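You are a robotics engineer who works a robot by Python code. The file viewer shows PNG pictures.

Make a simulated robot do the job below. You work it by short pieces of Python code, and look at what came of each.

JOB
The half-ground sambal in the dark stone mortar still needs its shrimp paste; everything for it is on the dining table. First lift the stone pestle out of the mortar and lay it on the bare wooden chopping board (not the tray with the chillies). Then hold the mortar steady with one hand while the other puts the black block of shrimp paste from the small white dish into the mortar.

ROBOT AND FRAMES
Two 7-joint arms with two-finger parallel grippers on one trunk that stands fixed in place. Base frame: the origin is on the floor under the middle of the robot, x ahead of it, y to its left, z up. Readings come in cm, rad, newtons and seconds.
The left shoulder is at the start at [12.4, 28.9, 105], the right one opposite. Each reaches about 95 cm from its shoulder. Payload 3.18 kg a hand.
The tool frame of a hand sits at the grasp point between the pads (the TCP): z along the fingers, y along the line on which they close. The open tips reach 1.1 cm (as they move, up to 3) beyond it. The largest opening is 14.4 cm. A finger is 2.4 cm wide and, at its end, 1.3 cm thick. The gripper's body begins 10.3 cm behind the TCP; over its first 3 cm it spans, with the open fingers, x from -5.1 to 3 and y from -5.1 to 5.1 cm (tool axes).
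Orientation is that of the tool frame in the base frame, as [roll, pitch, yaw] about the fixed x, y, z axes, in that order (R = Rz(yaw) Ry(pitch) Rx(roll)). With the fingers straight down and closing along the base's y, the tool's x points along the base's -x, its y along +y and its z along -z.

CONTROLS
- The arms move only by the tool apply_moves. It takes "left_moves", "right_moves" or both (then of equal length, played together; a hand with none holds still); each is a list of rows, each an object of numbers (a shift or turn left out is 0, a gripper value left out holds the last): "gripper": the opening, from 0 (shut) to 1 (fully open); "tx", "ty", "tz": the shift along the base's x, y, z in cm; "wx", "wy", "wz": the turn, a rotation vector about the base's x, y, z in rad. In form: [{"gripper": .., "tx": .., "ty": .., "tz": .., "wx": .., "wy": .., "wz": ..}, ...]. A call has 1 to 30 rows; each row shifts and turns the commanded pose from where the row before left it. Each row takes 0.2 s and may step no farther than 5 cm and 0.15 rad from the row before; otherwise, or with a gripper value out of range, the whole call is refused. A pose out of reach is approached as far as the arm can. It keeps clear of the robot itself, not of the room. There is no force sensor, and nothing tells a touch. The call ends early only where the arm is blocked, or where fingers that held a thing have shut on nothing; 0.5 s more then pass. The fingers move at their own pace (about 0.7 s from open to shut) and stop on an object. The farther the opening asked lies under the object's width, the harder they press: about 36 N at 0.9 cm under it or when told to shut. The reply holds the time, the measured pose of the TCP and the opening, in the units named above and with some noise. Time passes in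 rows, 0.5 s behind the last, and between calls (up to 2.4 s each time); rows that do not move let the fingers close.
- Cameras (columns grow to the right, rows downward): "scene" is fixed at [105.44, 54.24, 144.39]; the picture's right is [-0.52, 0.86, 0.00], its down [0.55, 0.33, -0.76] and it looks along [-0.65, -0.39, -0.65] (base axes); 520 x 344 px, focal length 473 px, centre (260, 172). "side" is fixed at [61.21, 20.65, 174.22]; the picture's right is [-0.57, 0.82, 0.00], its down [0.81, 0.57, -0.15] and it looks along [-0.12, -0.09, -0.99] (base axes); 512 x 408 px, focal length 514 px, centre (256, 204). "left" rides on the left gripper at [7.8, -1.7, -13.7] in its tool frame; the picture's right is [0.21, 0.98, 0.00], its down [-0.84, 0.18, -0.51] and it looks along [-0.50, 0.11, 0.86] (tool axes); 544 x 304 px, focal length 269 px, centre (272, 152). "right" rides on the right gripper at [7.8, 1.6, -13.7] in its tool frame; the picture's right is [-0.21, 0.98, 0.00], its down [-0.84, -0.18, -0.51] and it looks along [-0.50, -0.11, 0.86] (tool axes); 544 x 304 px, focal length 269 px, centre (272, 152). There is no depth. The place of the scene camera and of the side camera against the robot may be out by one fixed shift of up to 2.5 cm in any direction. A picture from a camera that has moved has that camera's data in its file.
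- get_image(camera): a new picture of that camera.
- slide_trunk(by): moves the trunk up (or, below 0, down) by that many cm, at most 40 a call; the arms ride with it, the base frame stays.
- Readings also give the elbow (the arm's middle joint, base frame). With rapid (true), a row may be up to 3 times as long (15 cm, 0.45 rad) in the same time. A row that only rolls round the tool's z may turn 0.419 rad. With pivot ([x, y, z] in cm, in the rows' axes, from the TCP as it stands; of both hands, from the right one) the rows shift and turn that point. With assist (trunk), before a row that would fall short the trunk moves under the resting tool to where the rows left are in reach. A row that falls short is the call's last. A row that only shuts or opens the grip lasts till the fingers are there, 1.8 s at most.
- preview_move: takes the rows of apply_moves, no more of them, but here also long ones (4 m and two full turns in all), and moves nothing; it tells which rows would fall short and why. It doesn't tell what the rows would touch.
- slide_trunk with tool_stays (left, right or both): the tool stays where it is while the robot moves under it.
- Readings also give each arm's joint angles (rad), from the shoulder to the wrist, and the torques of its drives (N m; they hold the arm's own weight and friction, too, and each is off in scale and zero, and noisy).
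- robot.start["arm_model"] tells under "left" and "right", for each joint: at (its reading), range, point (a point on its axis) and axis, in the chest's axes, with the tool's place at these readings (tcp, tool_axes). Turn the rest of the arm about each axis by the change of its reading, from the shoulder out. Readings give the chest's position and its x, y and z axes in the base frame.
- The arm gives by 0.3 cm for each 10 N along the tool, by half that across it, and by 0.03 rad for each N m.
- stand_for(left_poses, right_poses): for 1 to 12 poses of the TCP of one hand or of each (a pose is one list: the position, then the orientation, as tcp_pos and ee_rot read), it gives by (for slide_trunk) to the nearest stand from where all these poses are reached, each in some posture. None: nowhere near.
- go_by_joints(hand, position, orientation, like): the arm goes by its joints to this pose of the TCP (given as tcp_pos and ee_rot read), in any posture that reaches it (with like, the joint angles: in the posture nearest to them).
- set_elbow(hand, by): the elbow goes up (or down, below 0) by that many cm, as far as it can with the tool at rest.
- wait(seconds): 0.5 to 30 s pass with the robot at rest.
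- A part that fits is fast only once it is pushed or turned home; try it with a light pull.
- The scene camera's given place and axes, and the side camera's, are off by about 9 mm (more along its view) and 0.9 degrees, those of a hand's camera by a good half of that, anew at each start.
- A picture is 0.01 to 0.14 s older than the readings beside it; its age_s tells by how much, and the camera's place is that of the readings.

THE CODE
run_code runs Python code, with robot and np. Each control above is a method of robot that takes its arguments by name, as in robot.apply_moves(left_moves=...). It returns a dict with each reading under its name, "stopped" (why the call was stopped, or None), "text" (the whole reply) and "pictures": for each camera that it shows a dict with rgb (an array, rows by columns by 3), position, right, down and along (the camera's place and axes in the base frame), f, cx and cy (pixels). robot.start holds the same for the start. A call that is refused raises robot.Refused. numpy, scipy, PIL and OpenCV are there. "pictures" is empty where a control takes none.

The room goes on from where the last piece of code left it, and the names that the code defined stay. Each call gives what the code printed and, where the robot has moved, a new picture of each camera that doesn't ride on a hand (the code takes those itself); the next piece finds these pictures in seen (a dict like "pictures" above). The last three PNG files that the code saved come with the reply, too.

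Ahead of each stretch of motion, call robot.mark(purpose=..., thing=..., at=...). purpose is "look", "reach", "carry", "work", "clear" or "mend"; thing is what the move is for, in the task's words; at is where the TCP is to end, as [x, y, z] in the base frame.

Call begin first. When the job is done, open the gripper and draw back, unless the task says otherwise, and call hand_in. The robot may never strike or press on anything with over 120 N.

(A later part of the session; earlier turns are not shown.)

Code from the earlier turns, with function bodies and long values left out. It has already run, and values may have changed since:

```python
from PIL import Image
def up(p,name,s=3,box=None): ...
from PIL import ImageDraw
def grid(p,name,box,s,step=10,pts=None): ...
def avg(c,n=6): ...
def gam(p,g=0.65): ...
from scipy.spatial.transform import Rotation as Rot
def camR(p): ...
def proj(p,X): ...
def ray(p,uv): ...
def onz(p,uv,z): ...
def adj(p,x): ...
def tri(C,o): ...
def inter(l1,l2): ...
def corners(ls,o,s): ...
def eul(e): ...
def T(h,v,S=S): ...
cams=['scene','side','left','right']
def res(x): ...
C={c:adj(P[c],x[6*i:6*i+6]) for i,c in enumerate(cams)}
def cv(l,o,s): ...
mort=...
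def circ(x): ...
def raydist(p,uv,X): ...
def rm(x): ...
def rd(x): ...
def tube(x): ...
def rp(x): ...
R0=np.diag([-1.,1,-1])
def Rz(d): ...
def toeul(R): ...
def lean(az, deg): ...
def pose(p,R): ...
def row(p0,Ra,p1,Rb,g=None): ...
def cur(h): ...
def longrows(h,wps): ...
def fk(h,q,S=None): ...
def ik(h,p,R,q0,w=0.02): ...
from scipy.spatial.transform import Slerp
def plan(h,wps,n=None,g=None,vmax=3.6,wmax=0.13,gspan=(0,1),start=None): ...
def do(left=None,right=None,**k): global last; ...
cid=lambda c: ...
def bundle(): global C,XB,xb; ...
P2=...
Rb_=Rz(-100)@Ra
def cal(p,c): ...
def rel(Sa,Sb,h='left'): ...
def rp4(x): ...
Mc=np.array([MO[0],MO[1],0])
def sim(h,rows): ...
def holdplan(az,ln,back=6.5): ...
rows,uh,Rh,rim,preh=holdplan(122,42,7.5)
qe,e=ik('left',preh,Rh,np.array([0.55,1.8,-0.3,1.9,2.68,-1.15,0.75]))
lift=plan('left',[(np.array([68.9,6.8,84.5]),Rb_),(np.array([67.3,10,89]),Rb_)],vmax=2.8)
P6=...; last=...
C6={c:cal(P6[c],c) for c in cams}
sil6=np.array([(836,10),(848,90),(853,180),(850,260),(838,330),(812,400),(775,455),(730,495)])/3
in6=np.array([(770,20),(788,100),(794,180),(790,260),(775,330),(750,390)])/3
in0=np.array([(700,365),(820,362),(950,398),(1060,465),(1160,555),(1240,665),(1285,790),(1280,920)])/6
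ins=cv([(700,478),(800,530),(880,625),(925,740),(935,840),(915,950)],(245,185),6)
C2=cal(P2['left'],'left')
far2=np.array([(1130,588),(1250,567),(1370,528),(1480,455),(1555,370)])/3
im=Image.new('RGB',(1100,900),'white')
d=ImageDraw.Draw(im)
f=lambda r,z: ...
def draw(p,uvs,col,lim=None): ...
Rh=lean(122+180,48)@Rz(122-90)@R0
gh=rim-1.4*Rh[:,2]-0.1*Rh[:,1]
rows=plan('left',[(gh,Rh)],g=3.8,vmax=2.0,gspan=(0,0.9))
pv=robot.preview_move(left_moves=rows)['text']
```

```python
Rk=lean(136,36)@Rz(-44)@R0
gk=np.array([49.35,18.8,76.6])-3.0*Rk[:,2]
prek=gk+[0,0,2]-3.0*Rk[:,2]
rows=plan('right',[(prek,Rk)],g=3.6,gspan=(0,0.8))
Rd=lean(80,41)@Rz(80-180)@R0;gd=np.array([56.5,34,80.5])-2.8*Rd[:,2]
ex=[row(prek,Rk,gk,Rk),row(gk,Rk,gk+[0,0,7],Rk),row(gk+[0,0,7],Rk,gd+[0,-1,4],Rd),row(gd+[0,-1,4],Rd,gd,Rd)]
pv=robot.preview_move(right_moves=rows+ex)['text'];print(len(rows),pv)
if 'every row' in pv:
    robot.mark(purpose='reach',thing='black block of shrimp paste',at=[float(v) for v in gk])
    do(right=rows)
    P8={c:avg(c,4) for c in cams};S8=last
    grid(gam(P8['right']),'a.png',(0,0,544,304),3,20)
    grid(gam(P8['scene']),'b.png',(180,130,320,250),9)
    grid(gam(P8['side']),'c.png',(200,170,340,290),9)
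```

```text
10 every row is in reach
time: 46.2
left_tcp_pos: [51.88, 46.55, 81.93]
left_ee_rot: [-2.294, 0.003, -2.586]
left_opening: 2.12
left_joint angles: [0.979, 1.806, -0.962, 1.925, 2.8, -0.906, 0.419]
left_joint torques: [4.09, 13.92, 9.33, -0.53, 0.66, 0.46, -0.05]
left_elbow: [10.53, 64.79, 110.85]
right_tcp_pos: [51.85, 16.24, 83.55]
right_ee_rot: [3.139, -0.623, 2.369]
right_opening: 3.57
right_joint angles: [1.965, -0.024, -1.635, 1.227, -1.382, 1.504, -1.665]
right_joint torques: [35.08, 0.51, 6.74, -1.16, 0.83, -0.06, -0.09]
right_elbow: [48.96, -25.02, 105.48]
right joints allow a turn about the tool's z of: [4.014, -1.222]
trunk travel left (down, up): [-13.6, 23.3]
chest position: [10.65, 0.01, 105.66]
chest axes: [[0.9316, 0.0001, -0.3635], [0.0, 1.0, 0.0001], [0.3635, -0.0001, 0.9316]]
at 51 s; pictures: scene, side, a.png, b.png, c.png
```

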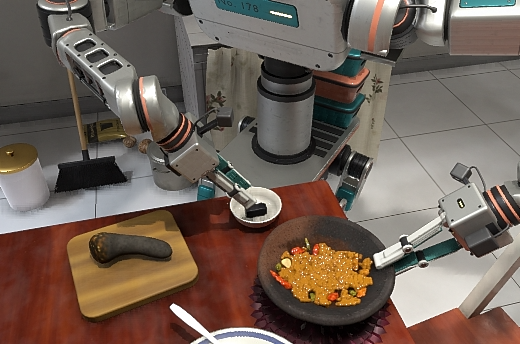

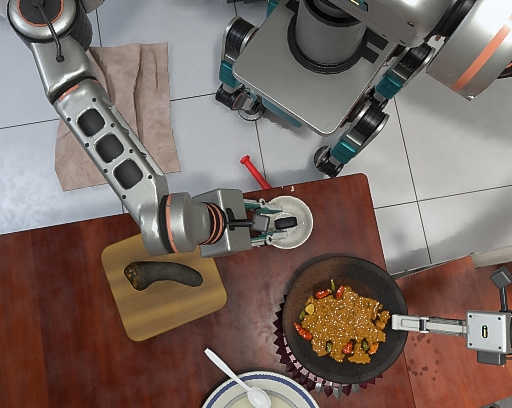

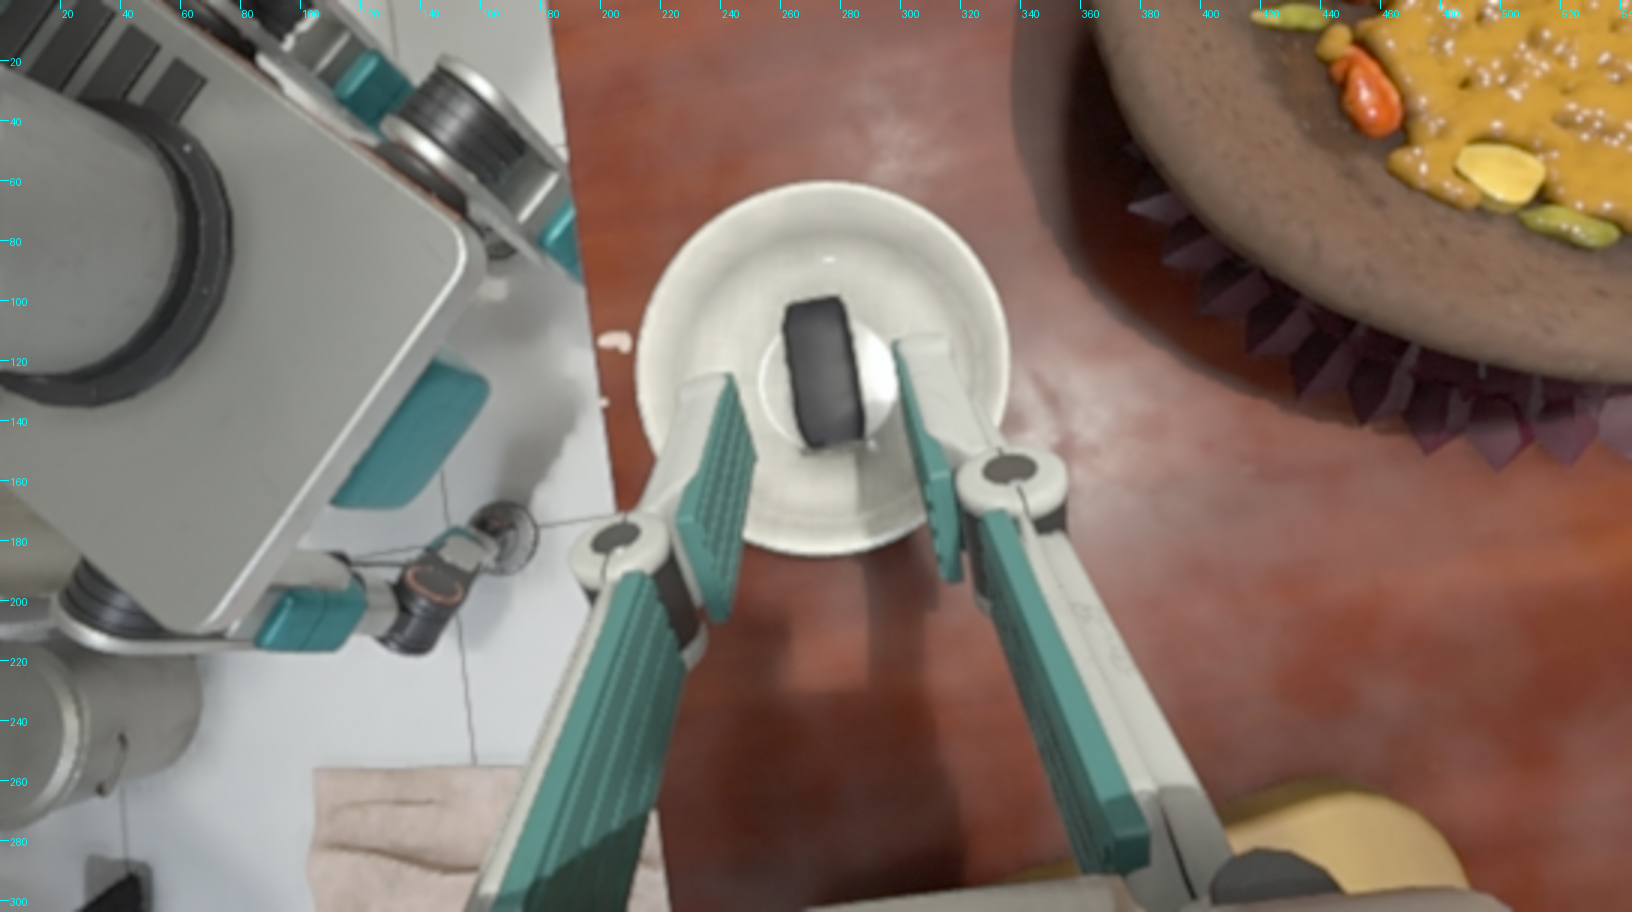

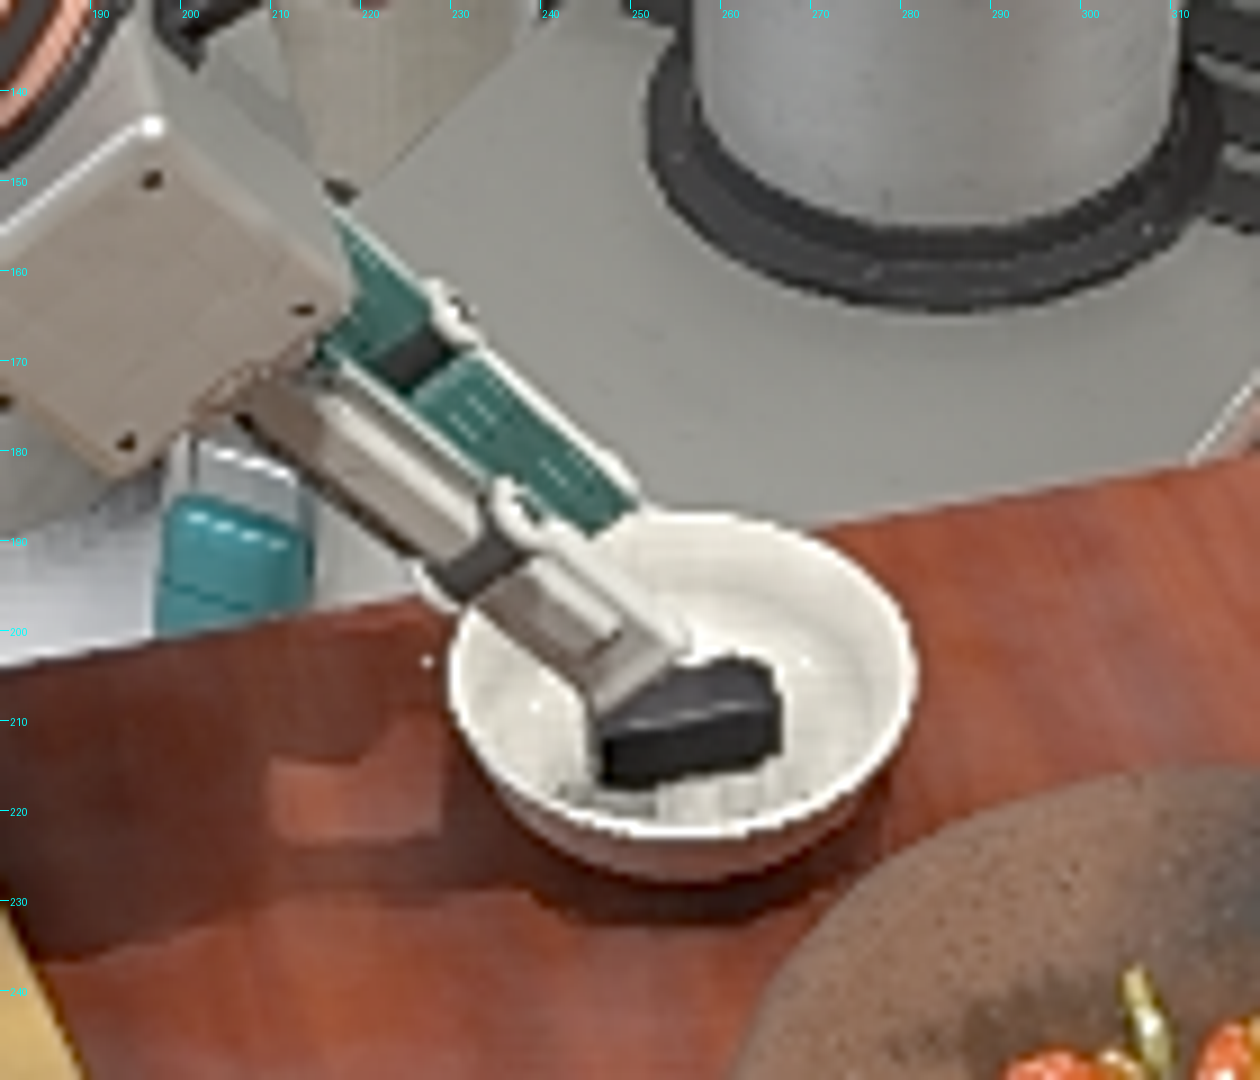

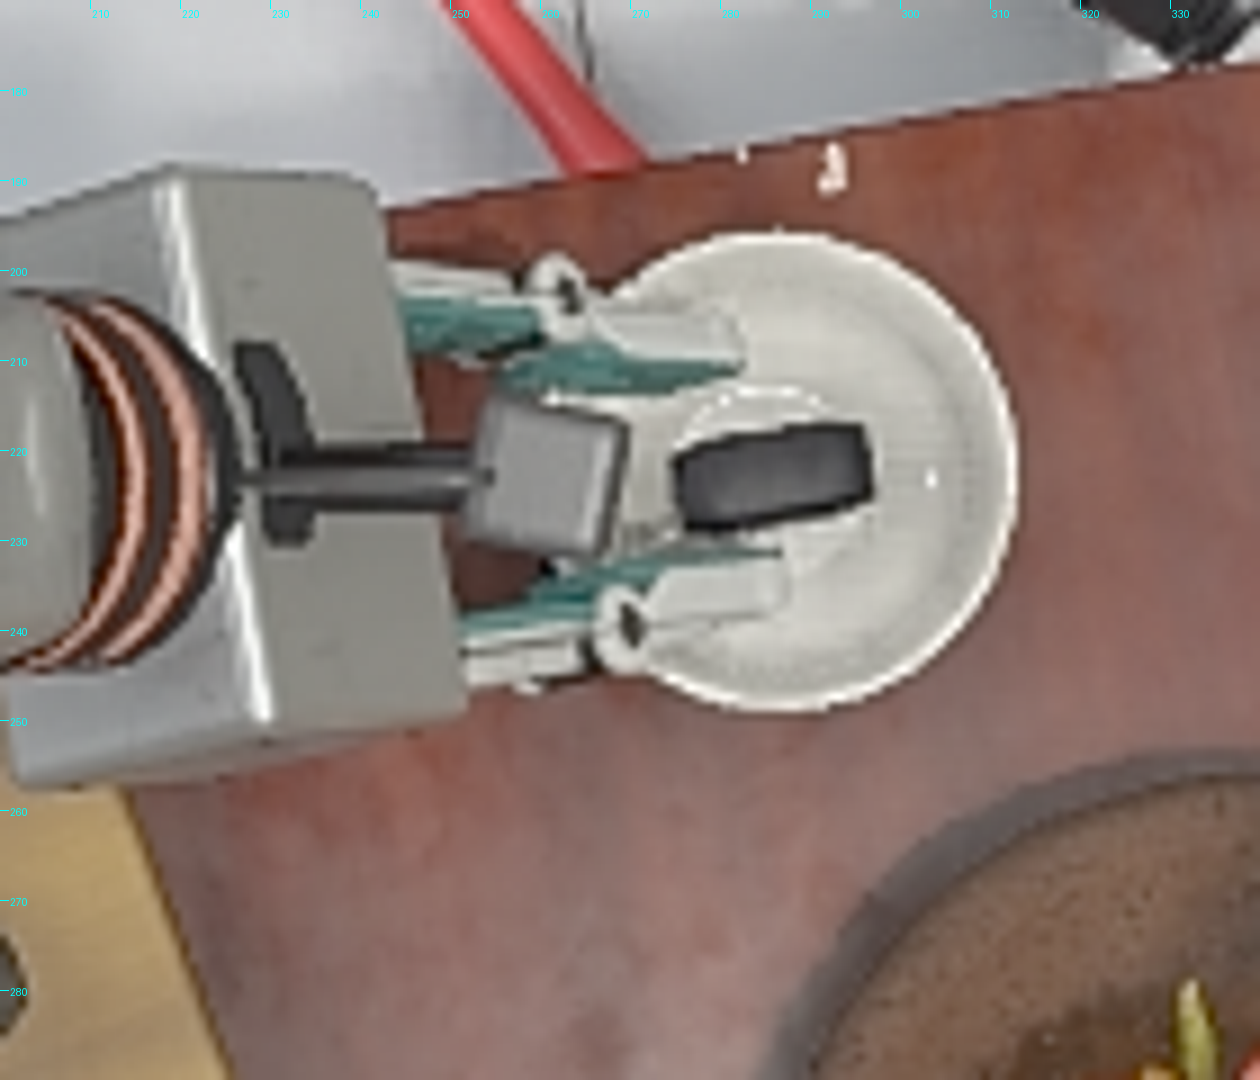

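```python
C8={c:cal(P8[c],c) for c in cams}
for n,uv in dict(garlic=(1502,172),crumb3=(616,342),crumb2=(604,402),block=(823,370)).items(): print(n,(proj(C8['right'],XB[n])*3-uv).round(1))
for v,uv in [((1.2,-1.78,3.1),(732,374)),((1.2,1.78,3.1),(893,342)),((-1.2,-1.78,3.1),(756,455))]: print((proj(C8['right'],T('right',v,S8))*3-uv).round(1))
cs=np.array([onz(C8['right'],np.array(uv)/3,77) for uv in [(780,307),(844,295),(867,436),(800,450)]]);print(cs.round(2),cs.mean(0))
a=cs[0]+cs[1]-cs[2]-cs[3];print(np.degrees(np.arctan2(a[1],a[0])))
n46=np.array([np.cos(np.radians(46)),np.sin(np.radians(46)),0]);c0=np.array([49.55,18.6,0])
for uv,off in [((285,325),0.9),((285,277),0.9),((280,236),-0.85)]:
    d=ray(C['scene'],cv(uv,(215,170),7));o=C['scene']['position'];print((o+d*((c0+off*n46-o)@n46)/(d@n46)).round(2))
print('floor',[onz(C8['right'],np.array(uv)/3,75.4).round(2) for uv in [(759,385),(897,380),(828,452)]])
grid(P8['right'],'a.png',(200,50,350,195),7)
```

```text
garlic [-2.4 -2.8]
crumb3 [-0.1 -3.9]
crumb2 [-1.1 -2.7]
block [-1.1 -5.3]
[-6. -8.]
[-11.9  -6.6]
[-4.   0.4]
[[47.46 19.31 77.  ]
 [48.78 20.62 77.  ]
 [51.65 17.72 77.  ]
 [50.34 16.31 77.  ]] [49.55815478 18.48762669 77.        ]
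134.32367789251344
[50.36 19.07 75.77]
[50.36 19.07 77.67]
[48.92 18.03 77.53]
floor [array([47.88, 17.18, 75.4 ]), array([51.24, 19.69, 75.4 ]), array([50.81, 16.74, 75.4 ])]
at 51 s; pictures: a.png
```

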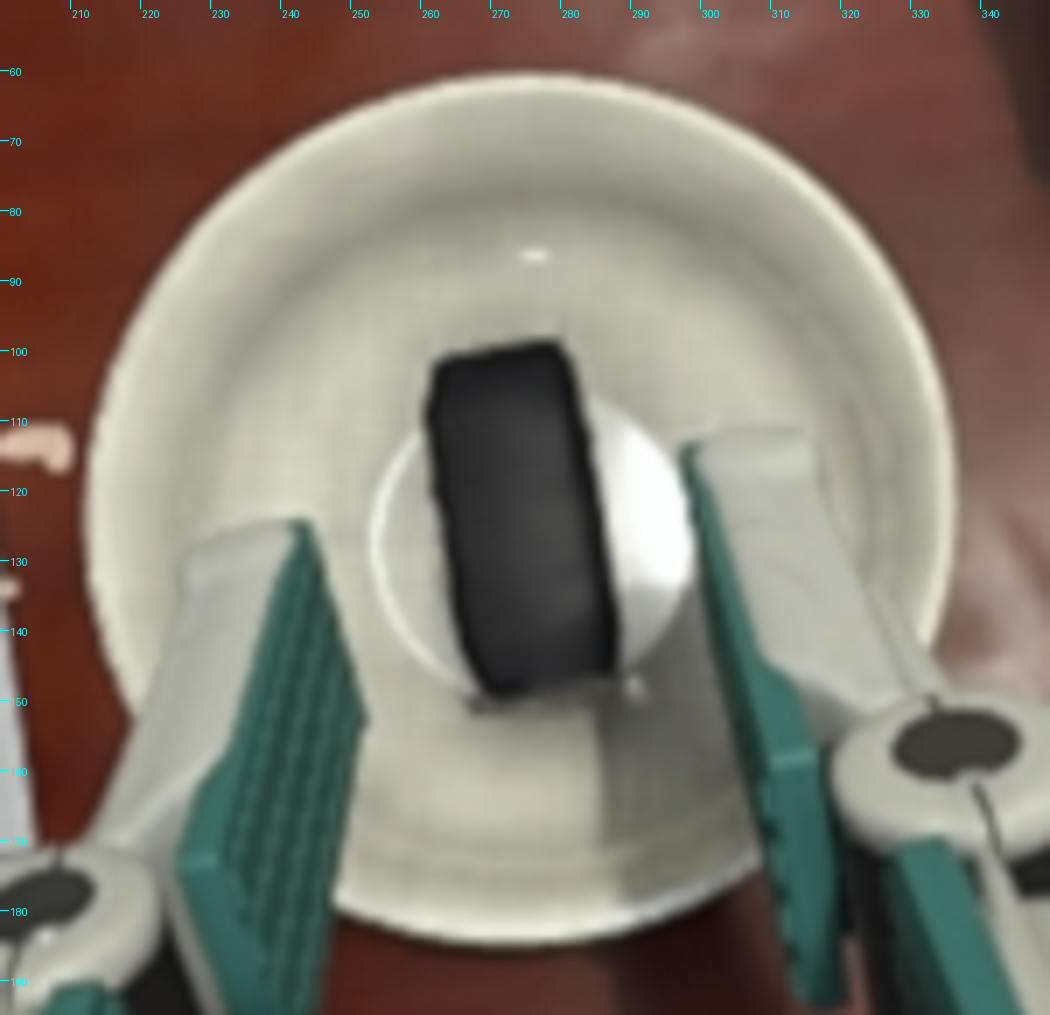

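```python
Rk=lean(135,36)@Rz(-45)@R0
u135=np.array([-0.7071,0.7071,0])
gk=np.array([49.55,18.5,76.8])+0.65*u135-3.1*Rk[:,2]-0.1*Rk[:,1];print(gk)
rows=plan('right',[(gk,Rk)],g=2.95,vmax=1.8,gspan=(0,0.2))
pv=robot.preview_move(right_moves=rows)['text'];print(len(rows),pv)
if 'every row' in pv:
    robot.mark(purpose='reach',thing='black block of shrimp paste',at=[float(v) for v in gk])
    do(right=rows)
    if np.linalg.norm(cur('right')[0]-gk)<0.4 and not last['stopped']:
        do(right=[dict(gripper=0.14),dict(gripper=0.092)])
    P9={c:avg(c,2) for c in cams};S9=last
    grid(gam(P9['right']),'a.png',(0,0,544,304),3,20)
    grid(gam(P9['scene']),'b.png',(180,130,320,250),9)
```

```text
[50.30811783 17.60046081 79.30795268]
5 every row is in reach
time: 55.3
left_tcp_pos: [51.89, 46.54, 81.93]
left_ee_rot: [-2.294, 0.005, -2.583]
left_opening: 2.12
left_joint angles: [0.979, 1.808, -0.962, 1.927, 2.8, -0.904, 0.417]
left_joint torques: [3.82, 14.0, 9.62, -1.14, 0.45, 0.37, -0.02]
left_elbow: [10.53, 64.79, 110.85]
right_tcp_pos: [50.21, 17.67, 79.3]
right_ee_rot: [3.138, -0.628, 2.364]
right_opening: 2.97
right_joint angles: [1.895, -0.045, -1.66, 1.248, -1.412, 1.419, -1.611]
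right_joint torques: [34.35, -0.01, 6.16, -0.57, 0.67, -0.12, -0.08]
right_elbow: [48.74, -23.88, 102.83]
right joints allow a turn about the tool's z of: [3.84, -1.396]
trunk travel left (down, up): [-13.6, 23.3]
chest position: [10.66, 0.01, 105.66]
chest axes: [[0.9315, 0.0, -0.3637], [0.0, 1.0, 0.0001], [0.3637, -0.0001, 0.9315]]
time: 57.0
left_tcp_pos: [51.89, 46.54, 81.93]
left_ee_rot: [-2.294, 0.005, -2.583]
left_opening: 2.12
left_joint angles: [0.979, 1.808, -0.962, 1.927, 2.8, -0.904, 0.417]
left_joint torques: [4.03, 13.91, 9.55, -0.72, 0.53, 0.35, 0.0]
left_elbow: [10.53, 64.79, 110.85]
right_tcp_pos: [50.24, 17.64, 79.27]
right_ee_rot: [3.138, -0.628, 2.364]
right_opening: 2.08
right_joint angles: [1.895, -0.045, -1.66, 1.25, -1.412, 1.417, -1.609]
right_joint torques: [35.65, 0.38, 6.65, -0.49, 0.77, -0.02, -0.13]
right_elbow: [48.74, -23.88, 102.83]
right joints allow a turn about the tool's z of: [3.84, -1.396]
trunk travel left (down, up): [-13.6, 23.3]
chest position: [10.66, 0.01, 105.66]
chest axes: [[0.9315, 0.0001, -0.3638], [0.0, 1.0, 0.0002], [0.3638, -0.0001, 0.9315]]
at 59 s; pictures: scene, side, a.png, b.png
```

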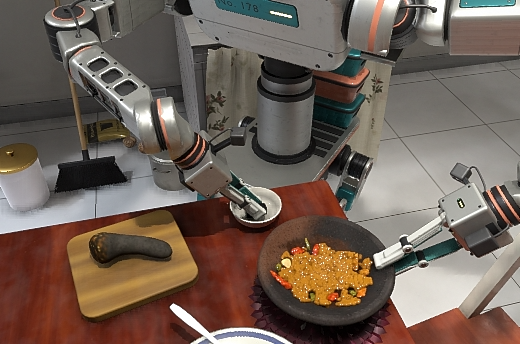

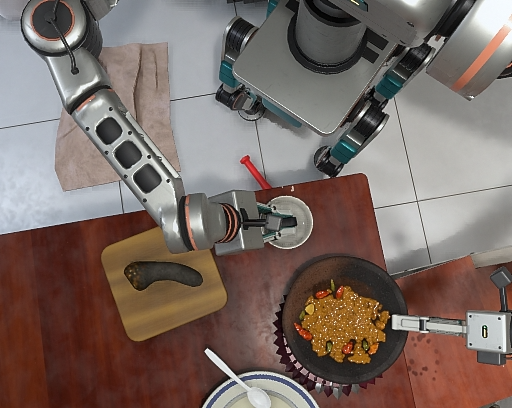

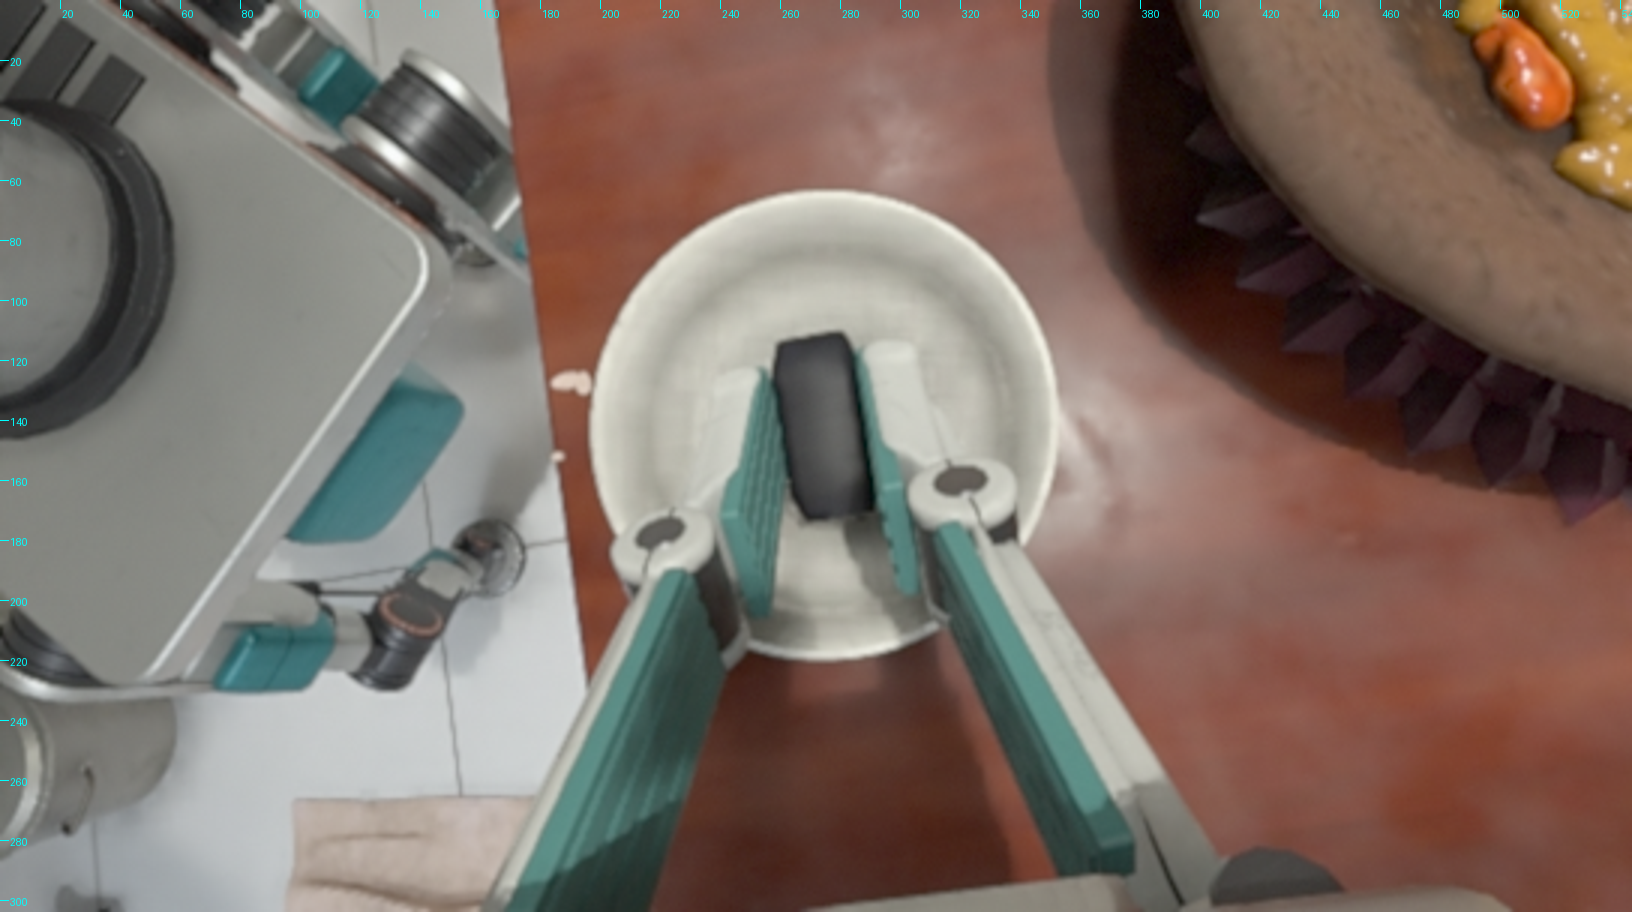

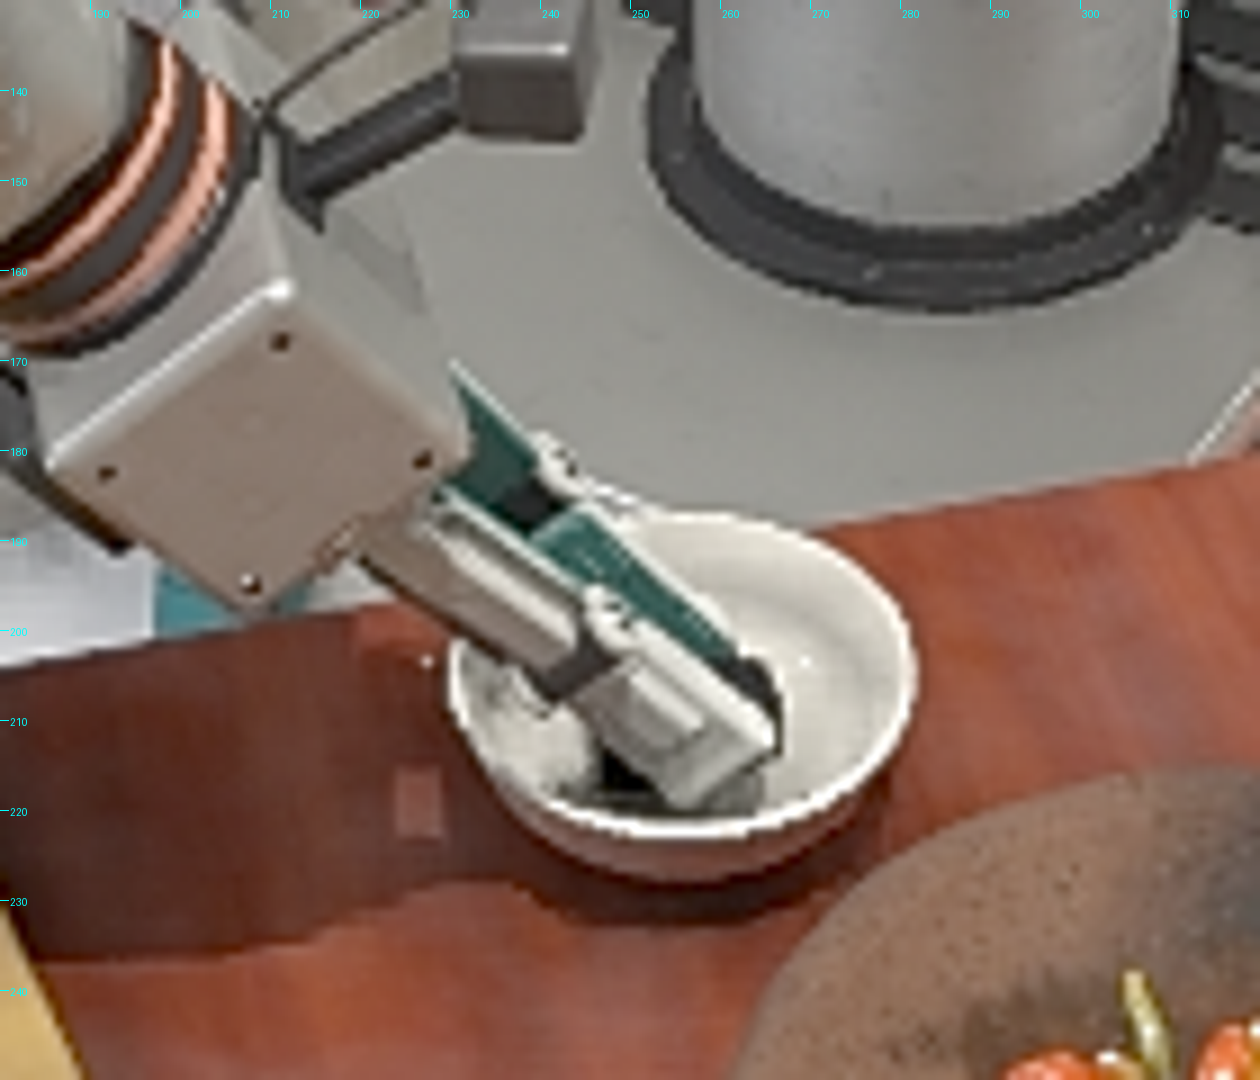

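```python
p,R=cur('right');bt=R.T@(np.array([49.55,18.5,76.65])-p);print(bt)
Rd=lean(80,43)@Rz(80-180)@R0;gd=np.array([57.2,34.3,80.35])-Rd@bt
sl=Slerp([0,1],Rot.from_matrix([Rk,Rd]))
wps=[(p+[0.1,0.2,4.2],Rk),(p+[1.0,3.0,7.8],sl(0.25).as_matrix()),(gd+[-1.3,-3.3,4.2],sl(0.9).as_matrix()),(gd+[-0.1,-0.2,1.6],Rd)]
rows=plan('right',wps,vmax=2.8,wmax=0.12)
pv=robot.preview_move(right_moves=rows+[row(wps[-1][0],Rd,gd,Rd)])['text'];print(len(rows),pv,gd)
if 'every row' in pv:
    robot.mark(purpose='carry',thing='black block of shrimp paste',at=[float(v) for v in gd])
    do(right=rows)
    P10={c:avg(c,3) for c in cams};S10=last
    grid(gam(P10['right']),'a.png',(0,0,544,304),3,20)
    grid(gam(P10['left']),'b.png',(0,0,544,304),3,20)
    grid(gam(P10['scene']),'c.png',(215,170,415,344),7)
```

```text
[-0.65320806  0.11883032  2.76392811]
13 every row is in reach [56.83860541 32.93474593 82.81689588]
time: 65.8
left_tcp_pos: [51.89, 46.54, 81.93]
left_ee_rot: [-2.294, 0.005, -2.583]
left_opening: 2.12
left_joint angles: [0.976, 1.805, -0.963, 1.925, 2.798, -0.902, 0.417]
left_joint torques: [4.02, 13.72, 8.83, -1.09, 0.59, 0.4, -0.06]
left_elbow: [10.57, 64.96, 110.85]
right_tcp_pos: [56.87, 32.81, 84.36]
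right_ee_rot: [-3.14, -0.755, 1.39]
right_opening: 2.08
right_joint angles: [1.873, -0.239, -1.557, 1.222, -1.958, 0.96, -0.164]
right_joint torques: [33.24, -0.46, 6.35, 0.43, -0.22, -1.15, -0.08]
right_elbow: [47.1, -17.01, 102.6]
right joints allow a turn about the tool's z of: [2.793, 0.0]
trunk travel left (down, up): [-13.6, 23.3]
chest position: [10.63, 0.03, 105.72]
chest axes: [[0.9327, 0.0001, -0.3606], [0.0, 1.0, 0.0002], [0.3606, -0.0001, 0.9327]]
at 69 s; pictures: scene, side, a.png, b.png, c.png
```

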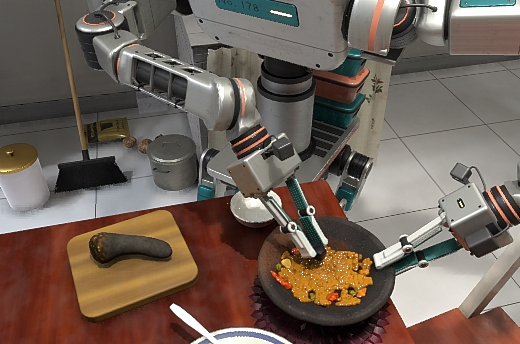

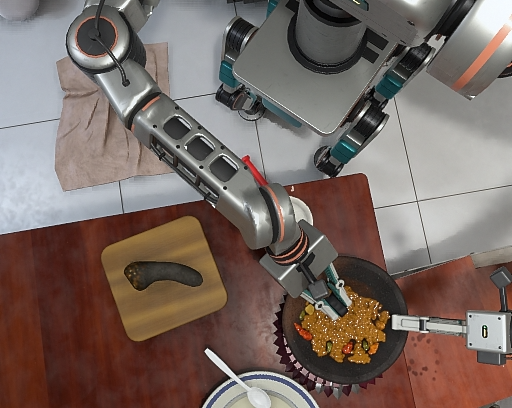

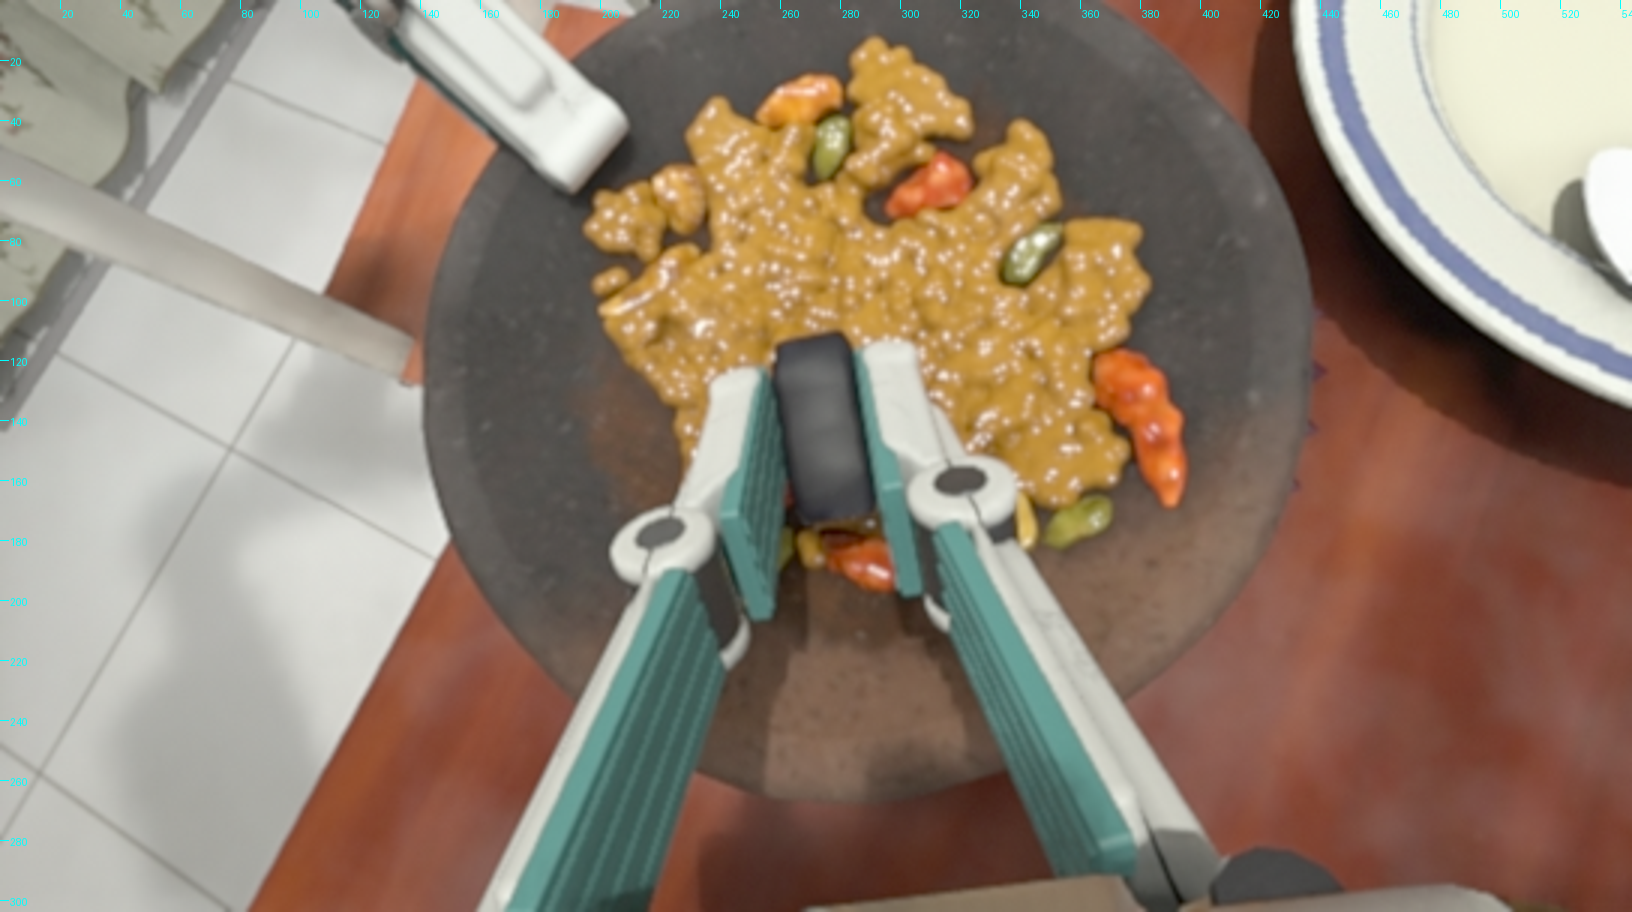

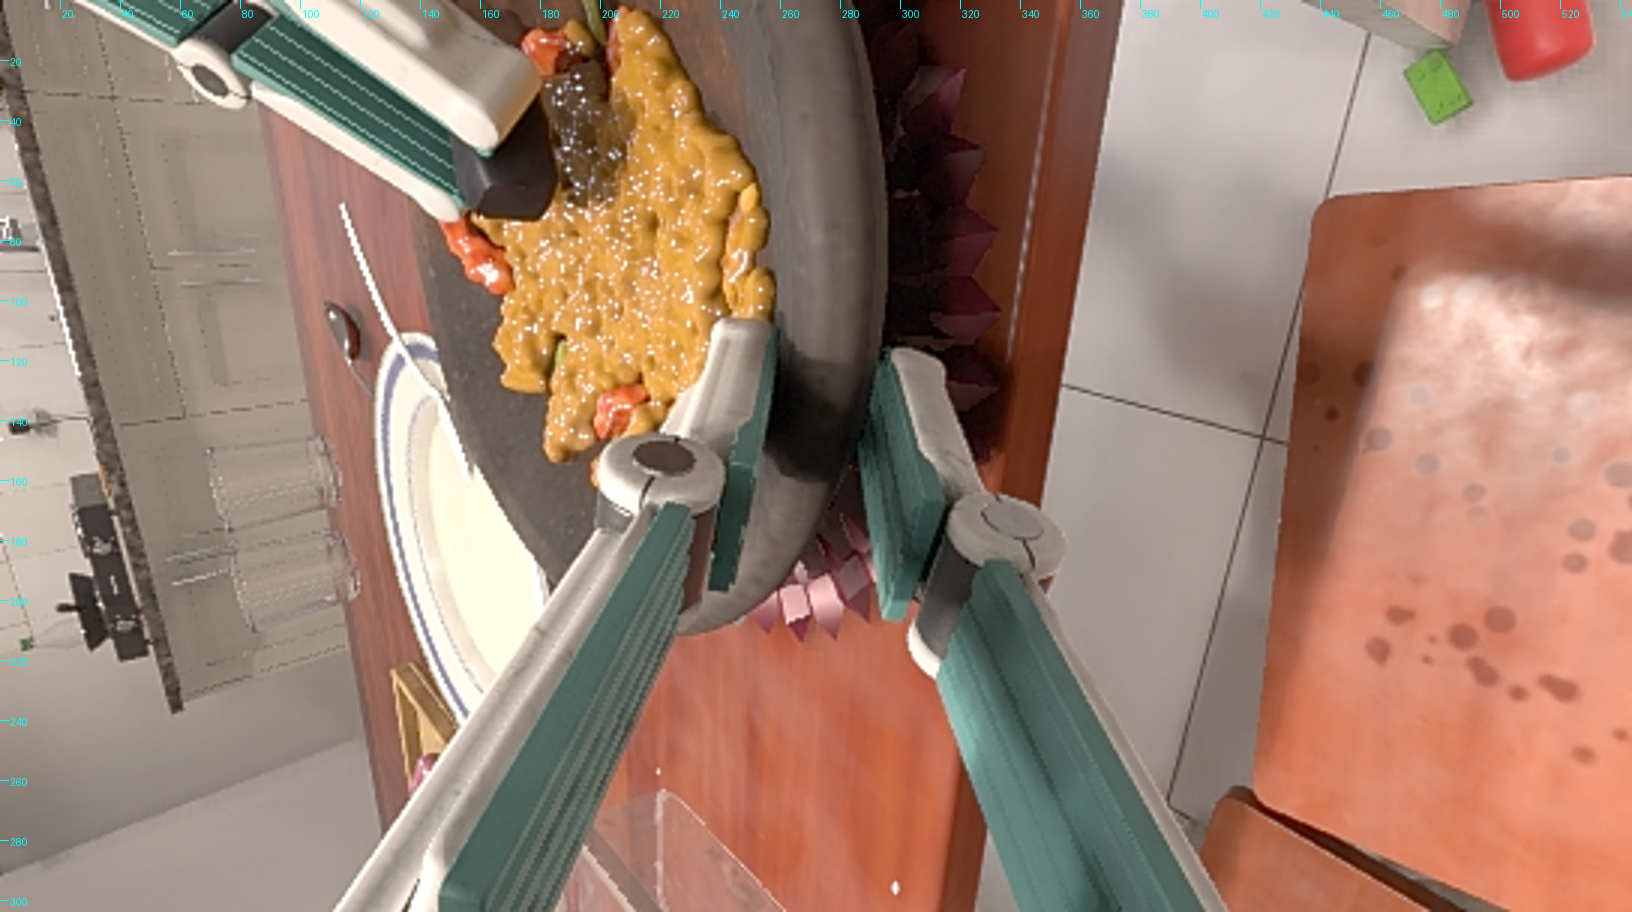

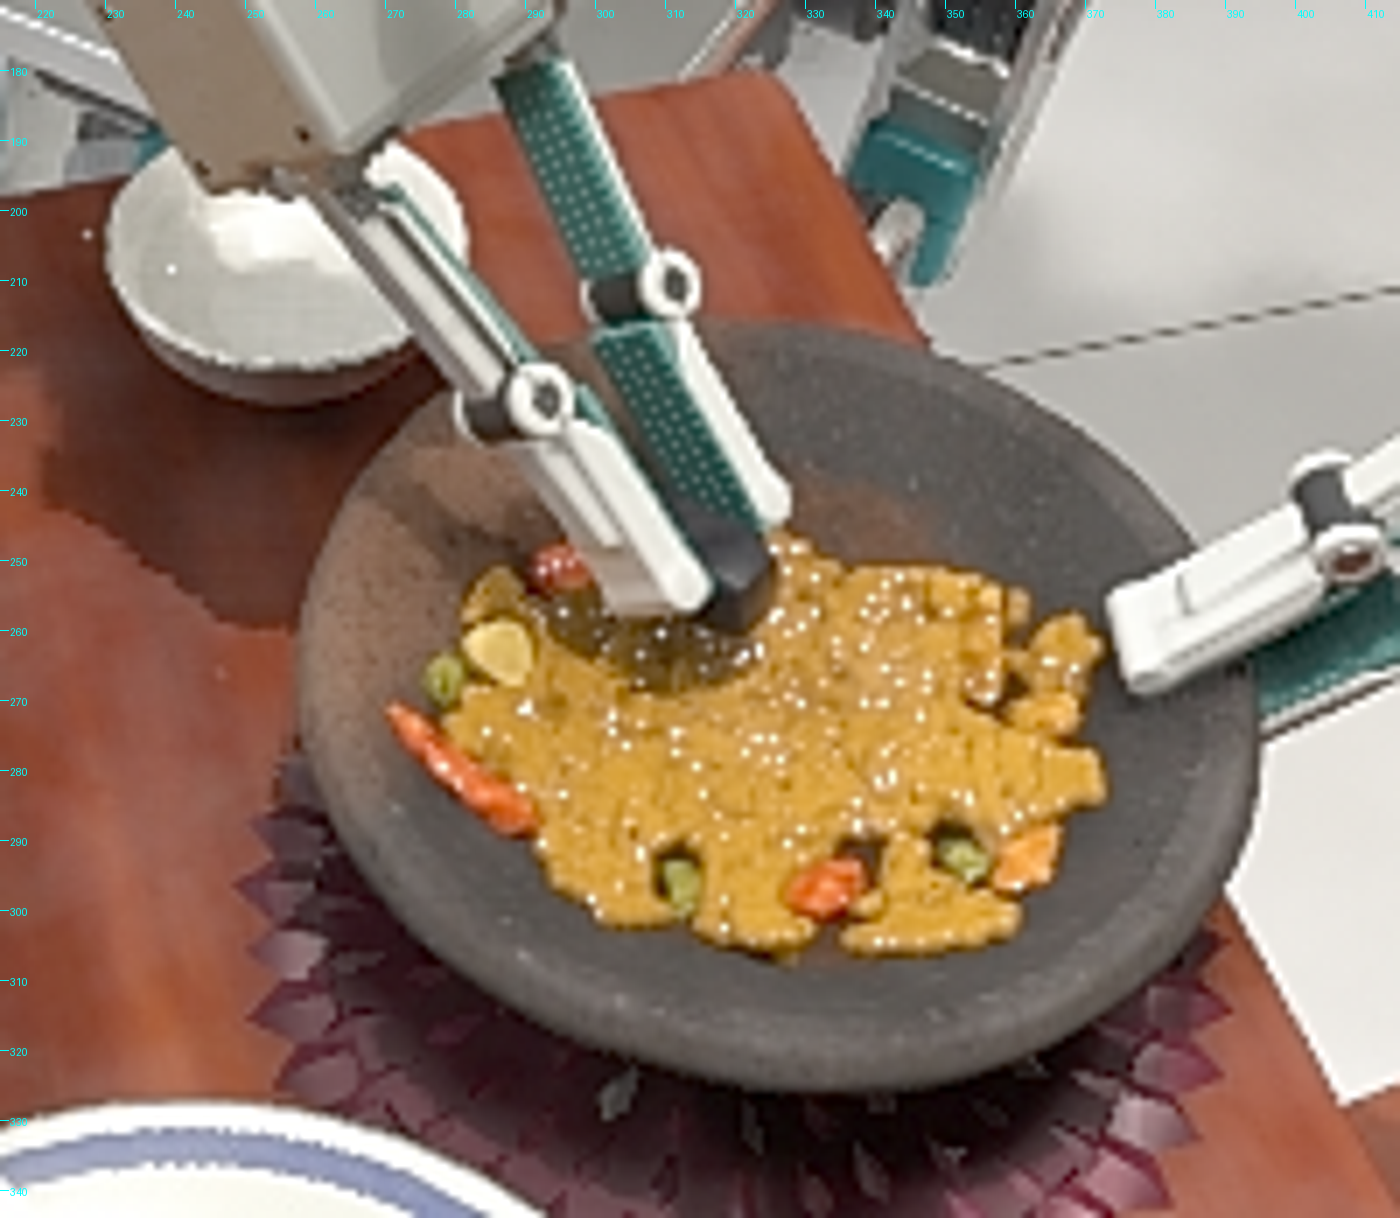

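```python
C10={c:cal(P10[c],c) for c in cams}
sh=tri(C10,dict(scene=cv((735,682),(215,170),7),left=(590/3,206/3)));print('shadow tip',sh)
zs=float(np.clip(sh[2],78.9,79.4))
gd=np.array([57.2,34.3,zs+1.1])-Rd@bt
rows=plan('right',[(gd,Rd)],vmax=1.0,start=(wps[-1][0],Rd))
pv=robot.preview_move(right_moves=rows)['text'];print(len(rows),pv,gd)
if 'every row' in pv:
    robot.mark(purpose='carry',thing='black block of shrimp paste',at=[float(v) for v in gd])
    do(right=rows)
    if not last['stopped']:
        robot.mark(purpose='clear',thing='black block of shrimp paste',at=[53,18,95])
        do(right=[dict(gripper=0.16),dict(gripper=0.23)])
    P11={c:avg(c,2) for c in cams};S11=last
    grid(gam(P11['right']),'a.png',(0,0,544,304),3,20)
    grid(gam(P11['left']),'b.png',(0,0,544,304),3,20)
```

```text
shadow tip [57.957225   36.08808853 79.60316813]
4 every row is in reach [56.83860541 32.93474593 82.96689588]
time: 73.5
left_tcp_pos: [51.89, 46.54, 81.93]
left_ee_rot: [-2.294, 0.005, -2.583]
left_opening: 2.12
left_joint angles: [0.977, 1.806, -0.963, 1.925, 2.798, -0.902, 0.417]
left_joint torques: [4.01, 13.62, 9.35, -0.86, 0.41, 0.39, -0.06]
left_elbow: [10.57, 64.96, 110.85]
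right_tcp_pos: [56.85, 33.0, 83.0]
right_ee_rot: [-3.14, -0.755, 1.392]
right_opening: 2.08
right_joint angles: [1.833, -0.246, -1.548, 1.21, -1.997, 0.963, -0.173]
right_joint torques: [32.29, -1.12, 6.97, 0.9, -0.2, -1.07, -0.02]
right_elbow: [47.07, -17.07, 101.29]
right joints allow a turn about the tool's z of: [2.443, 0.0]
trunk travel left (down, up): [-13.6, 23.3]
chest position: [10.65, 0.03, 105.69]
chest axes: [[0.9323, 0.0, -0.3617], [0.0, 1.0, 0.0001], [0.3617, -0.0001, 0.9323]]
time: 74.4
left_tcp_pos: [51.89, 46.54, 81.92]
left_ee_rot: [-2.294, 0.005, -2.583]
left_opening: 2.12
left_joint angles: [0.977, 1.806, -0.963, 1.925, 2.798, -0.902, 0.417]
left_joint torques: [4.55, 14.22, 8.83, -0.9, 0.49, 0.33, 0.04]
left_elbow: [10.57, 64.96, 110.85]
right_tcp_pos: [56.82, 32.98, 82.99]
right_ee_rot: [-3.14, -0.755, 1.392]
right_opening: 3.29
right_joint angles: [1.833, -0.246, -1.548, 1.211, -1.998, 0.963, -0.173]
right_joint torques: [33.48, -1.09, 6.96, 0.23, -0.16, -1.04, -0.14]
right_elbow: [46.4, -16.88, 101.32]
right joints allow a turn about the tool's z of: [2.443, 0.0]
trunk travel left (down, up): [-13.6, 23.3]
chest position: [10.65, 0.03, 105.69]
chest axes: [[0.9323, 0.0001, -0.3616], [0.0, 1.0, 0.0002], [0.3616, -0.0001, 0.9323]]
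at 77 s; pictures: scene, side, a.png, b.png
```

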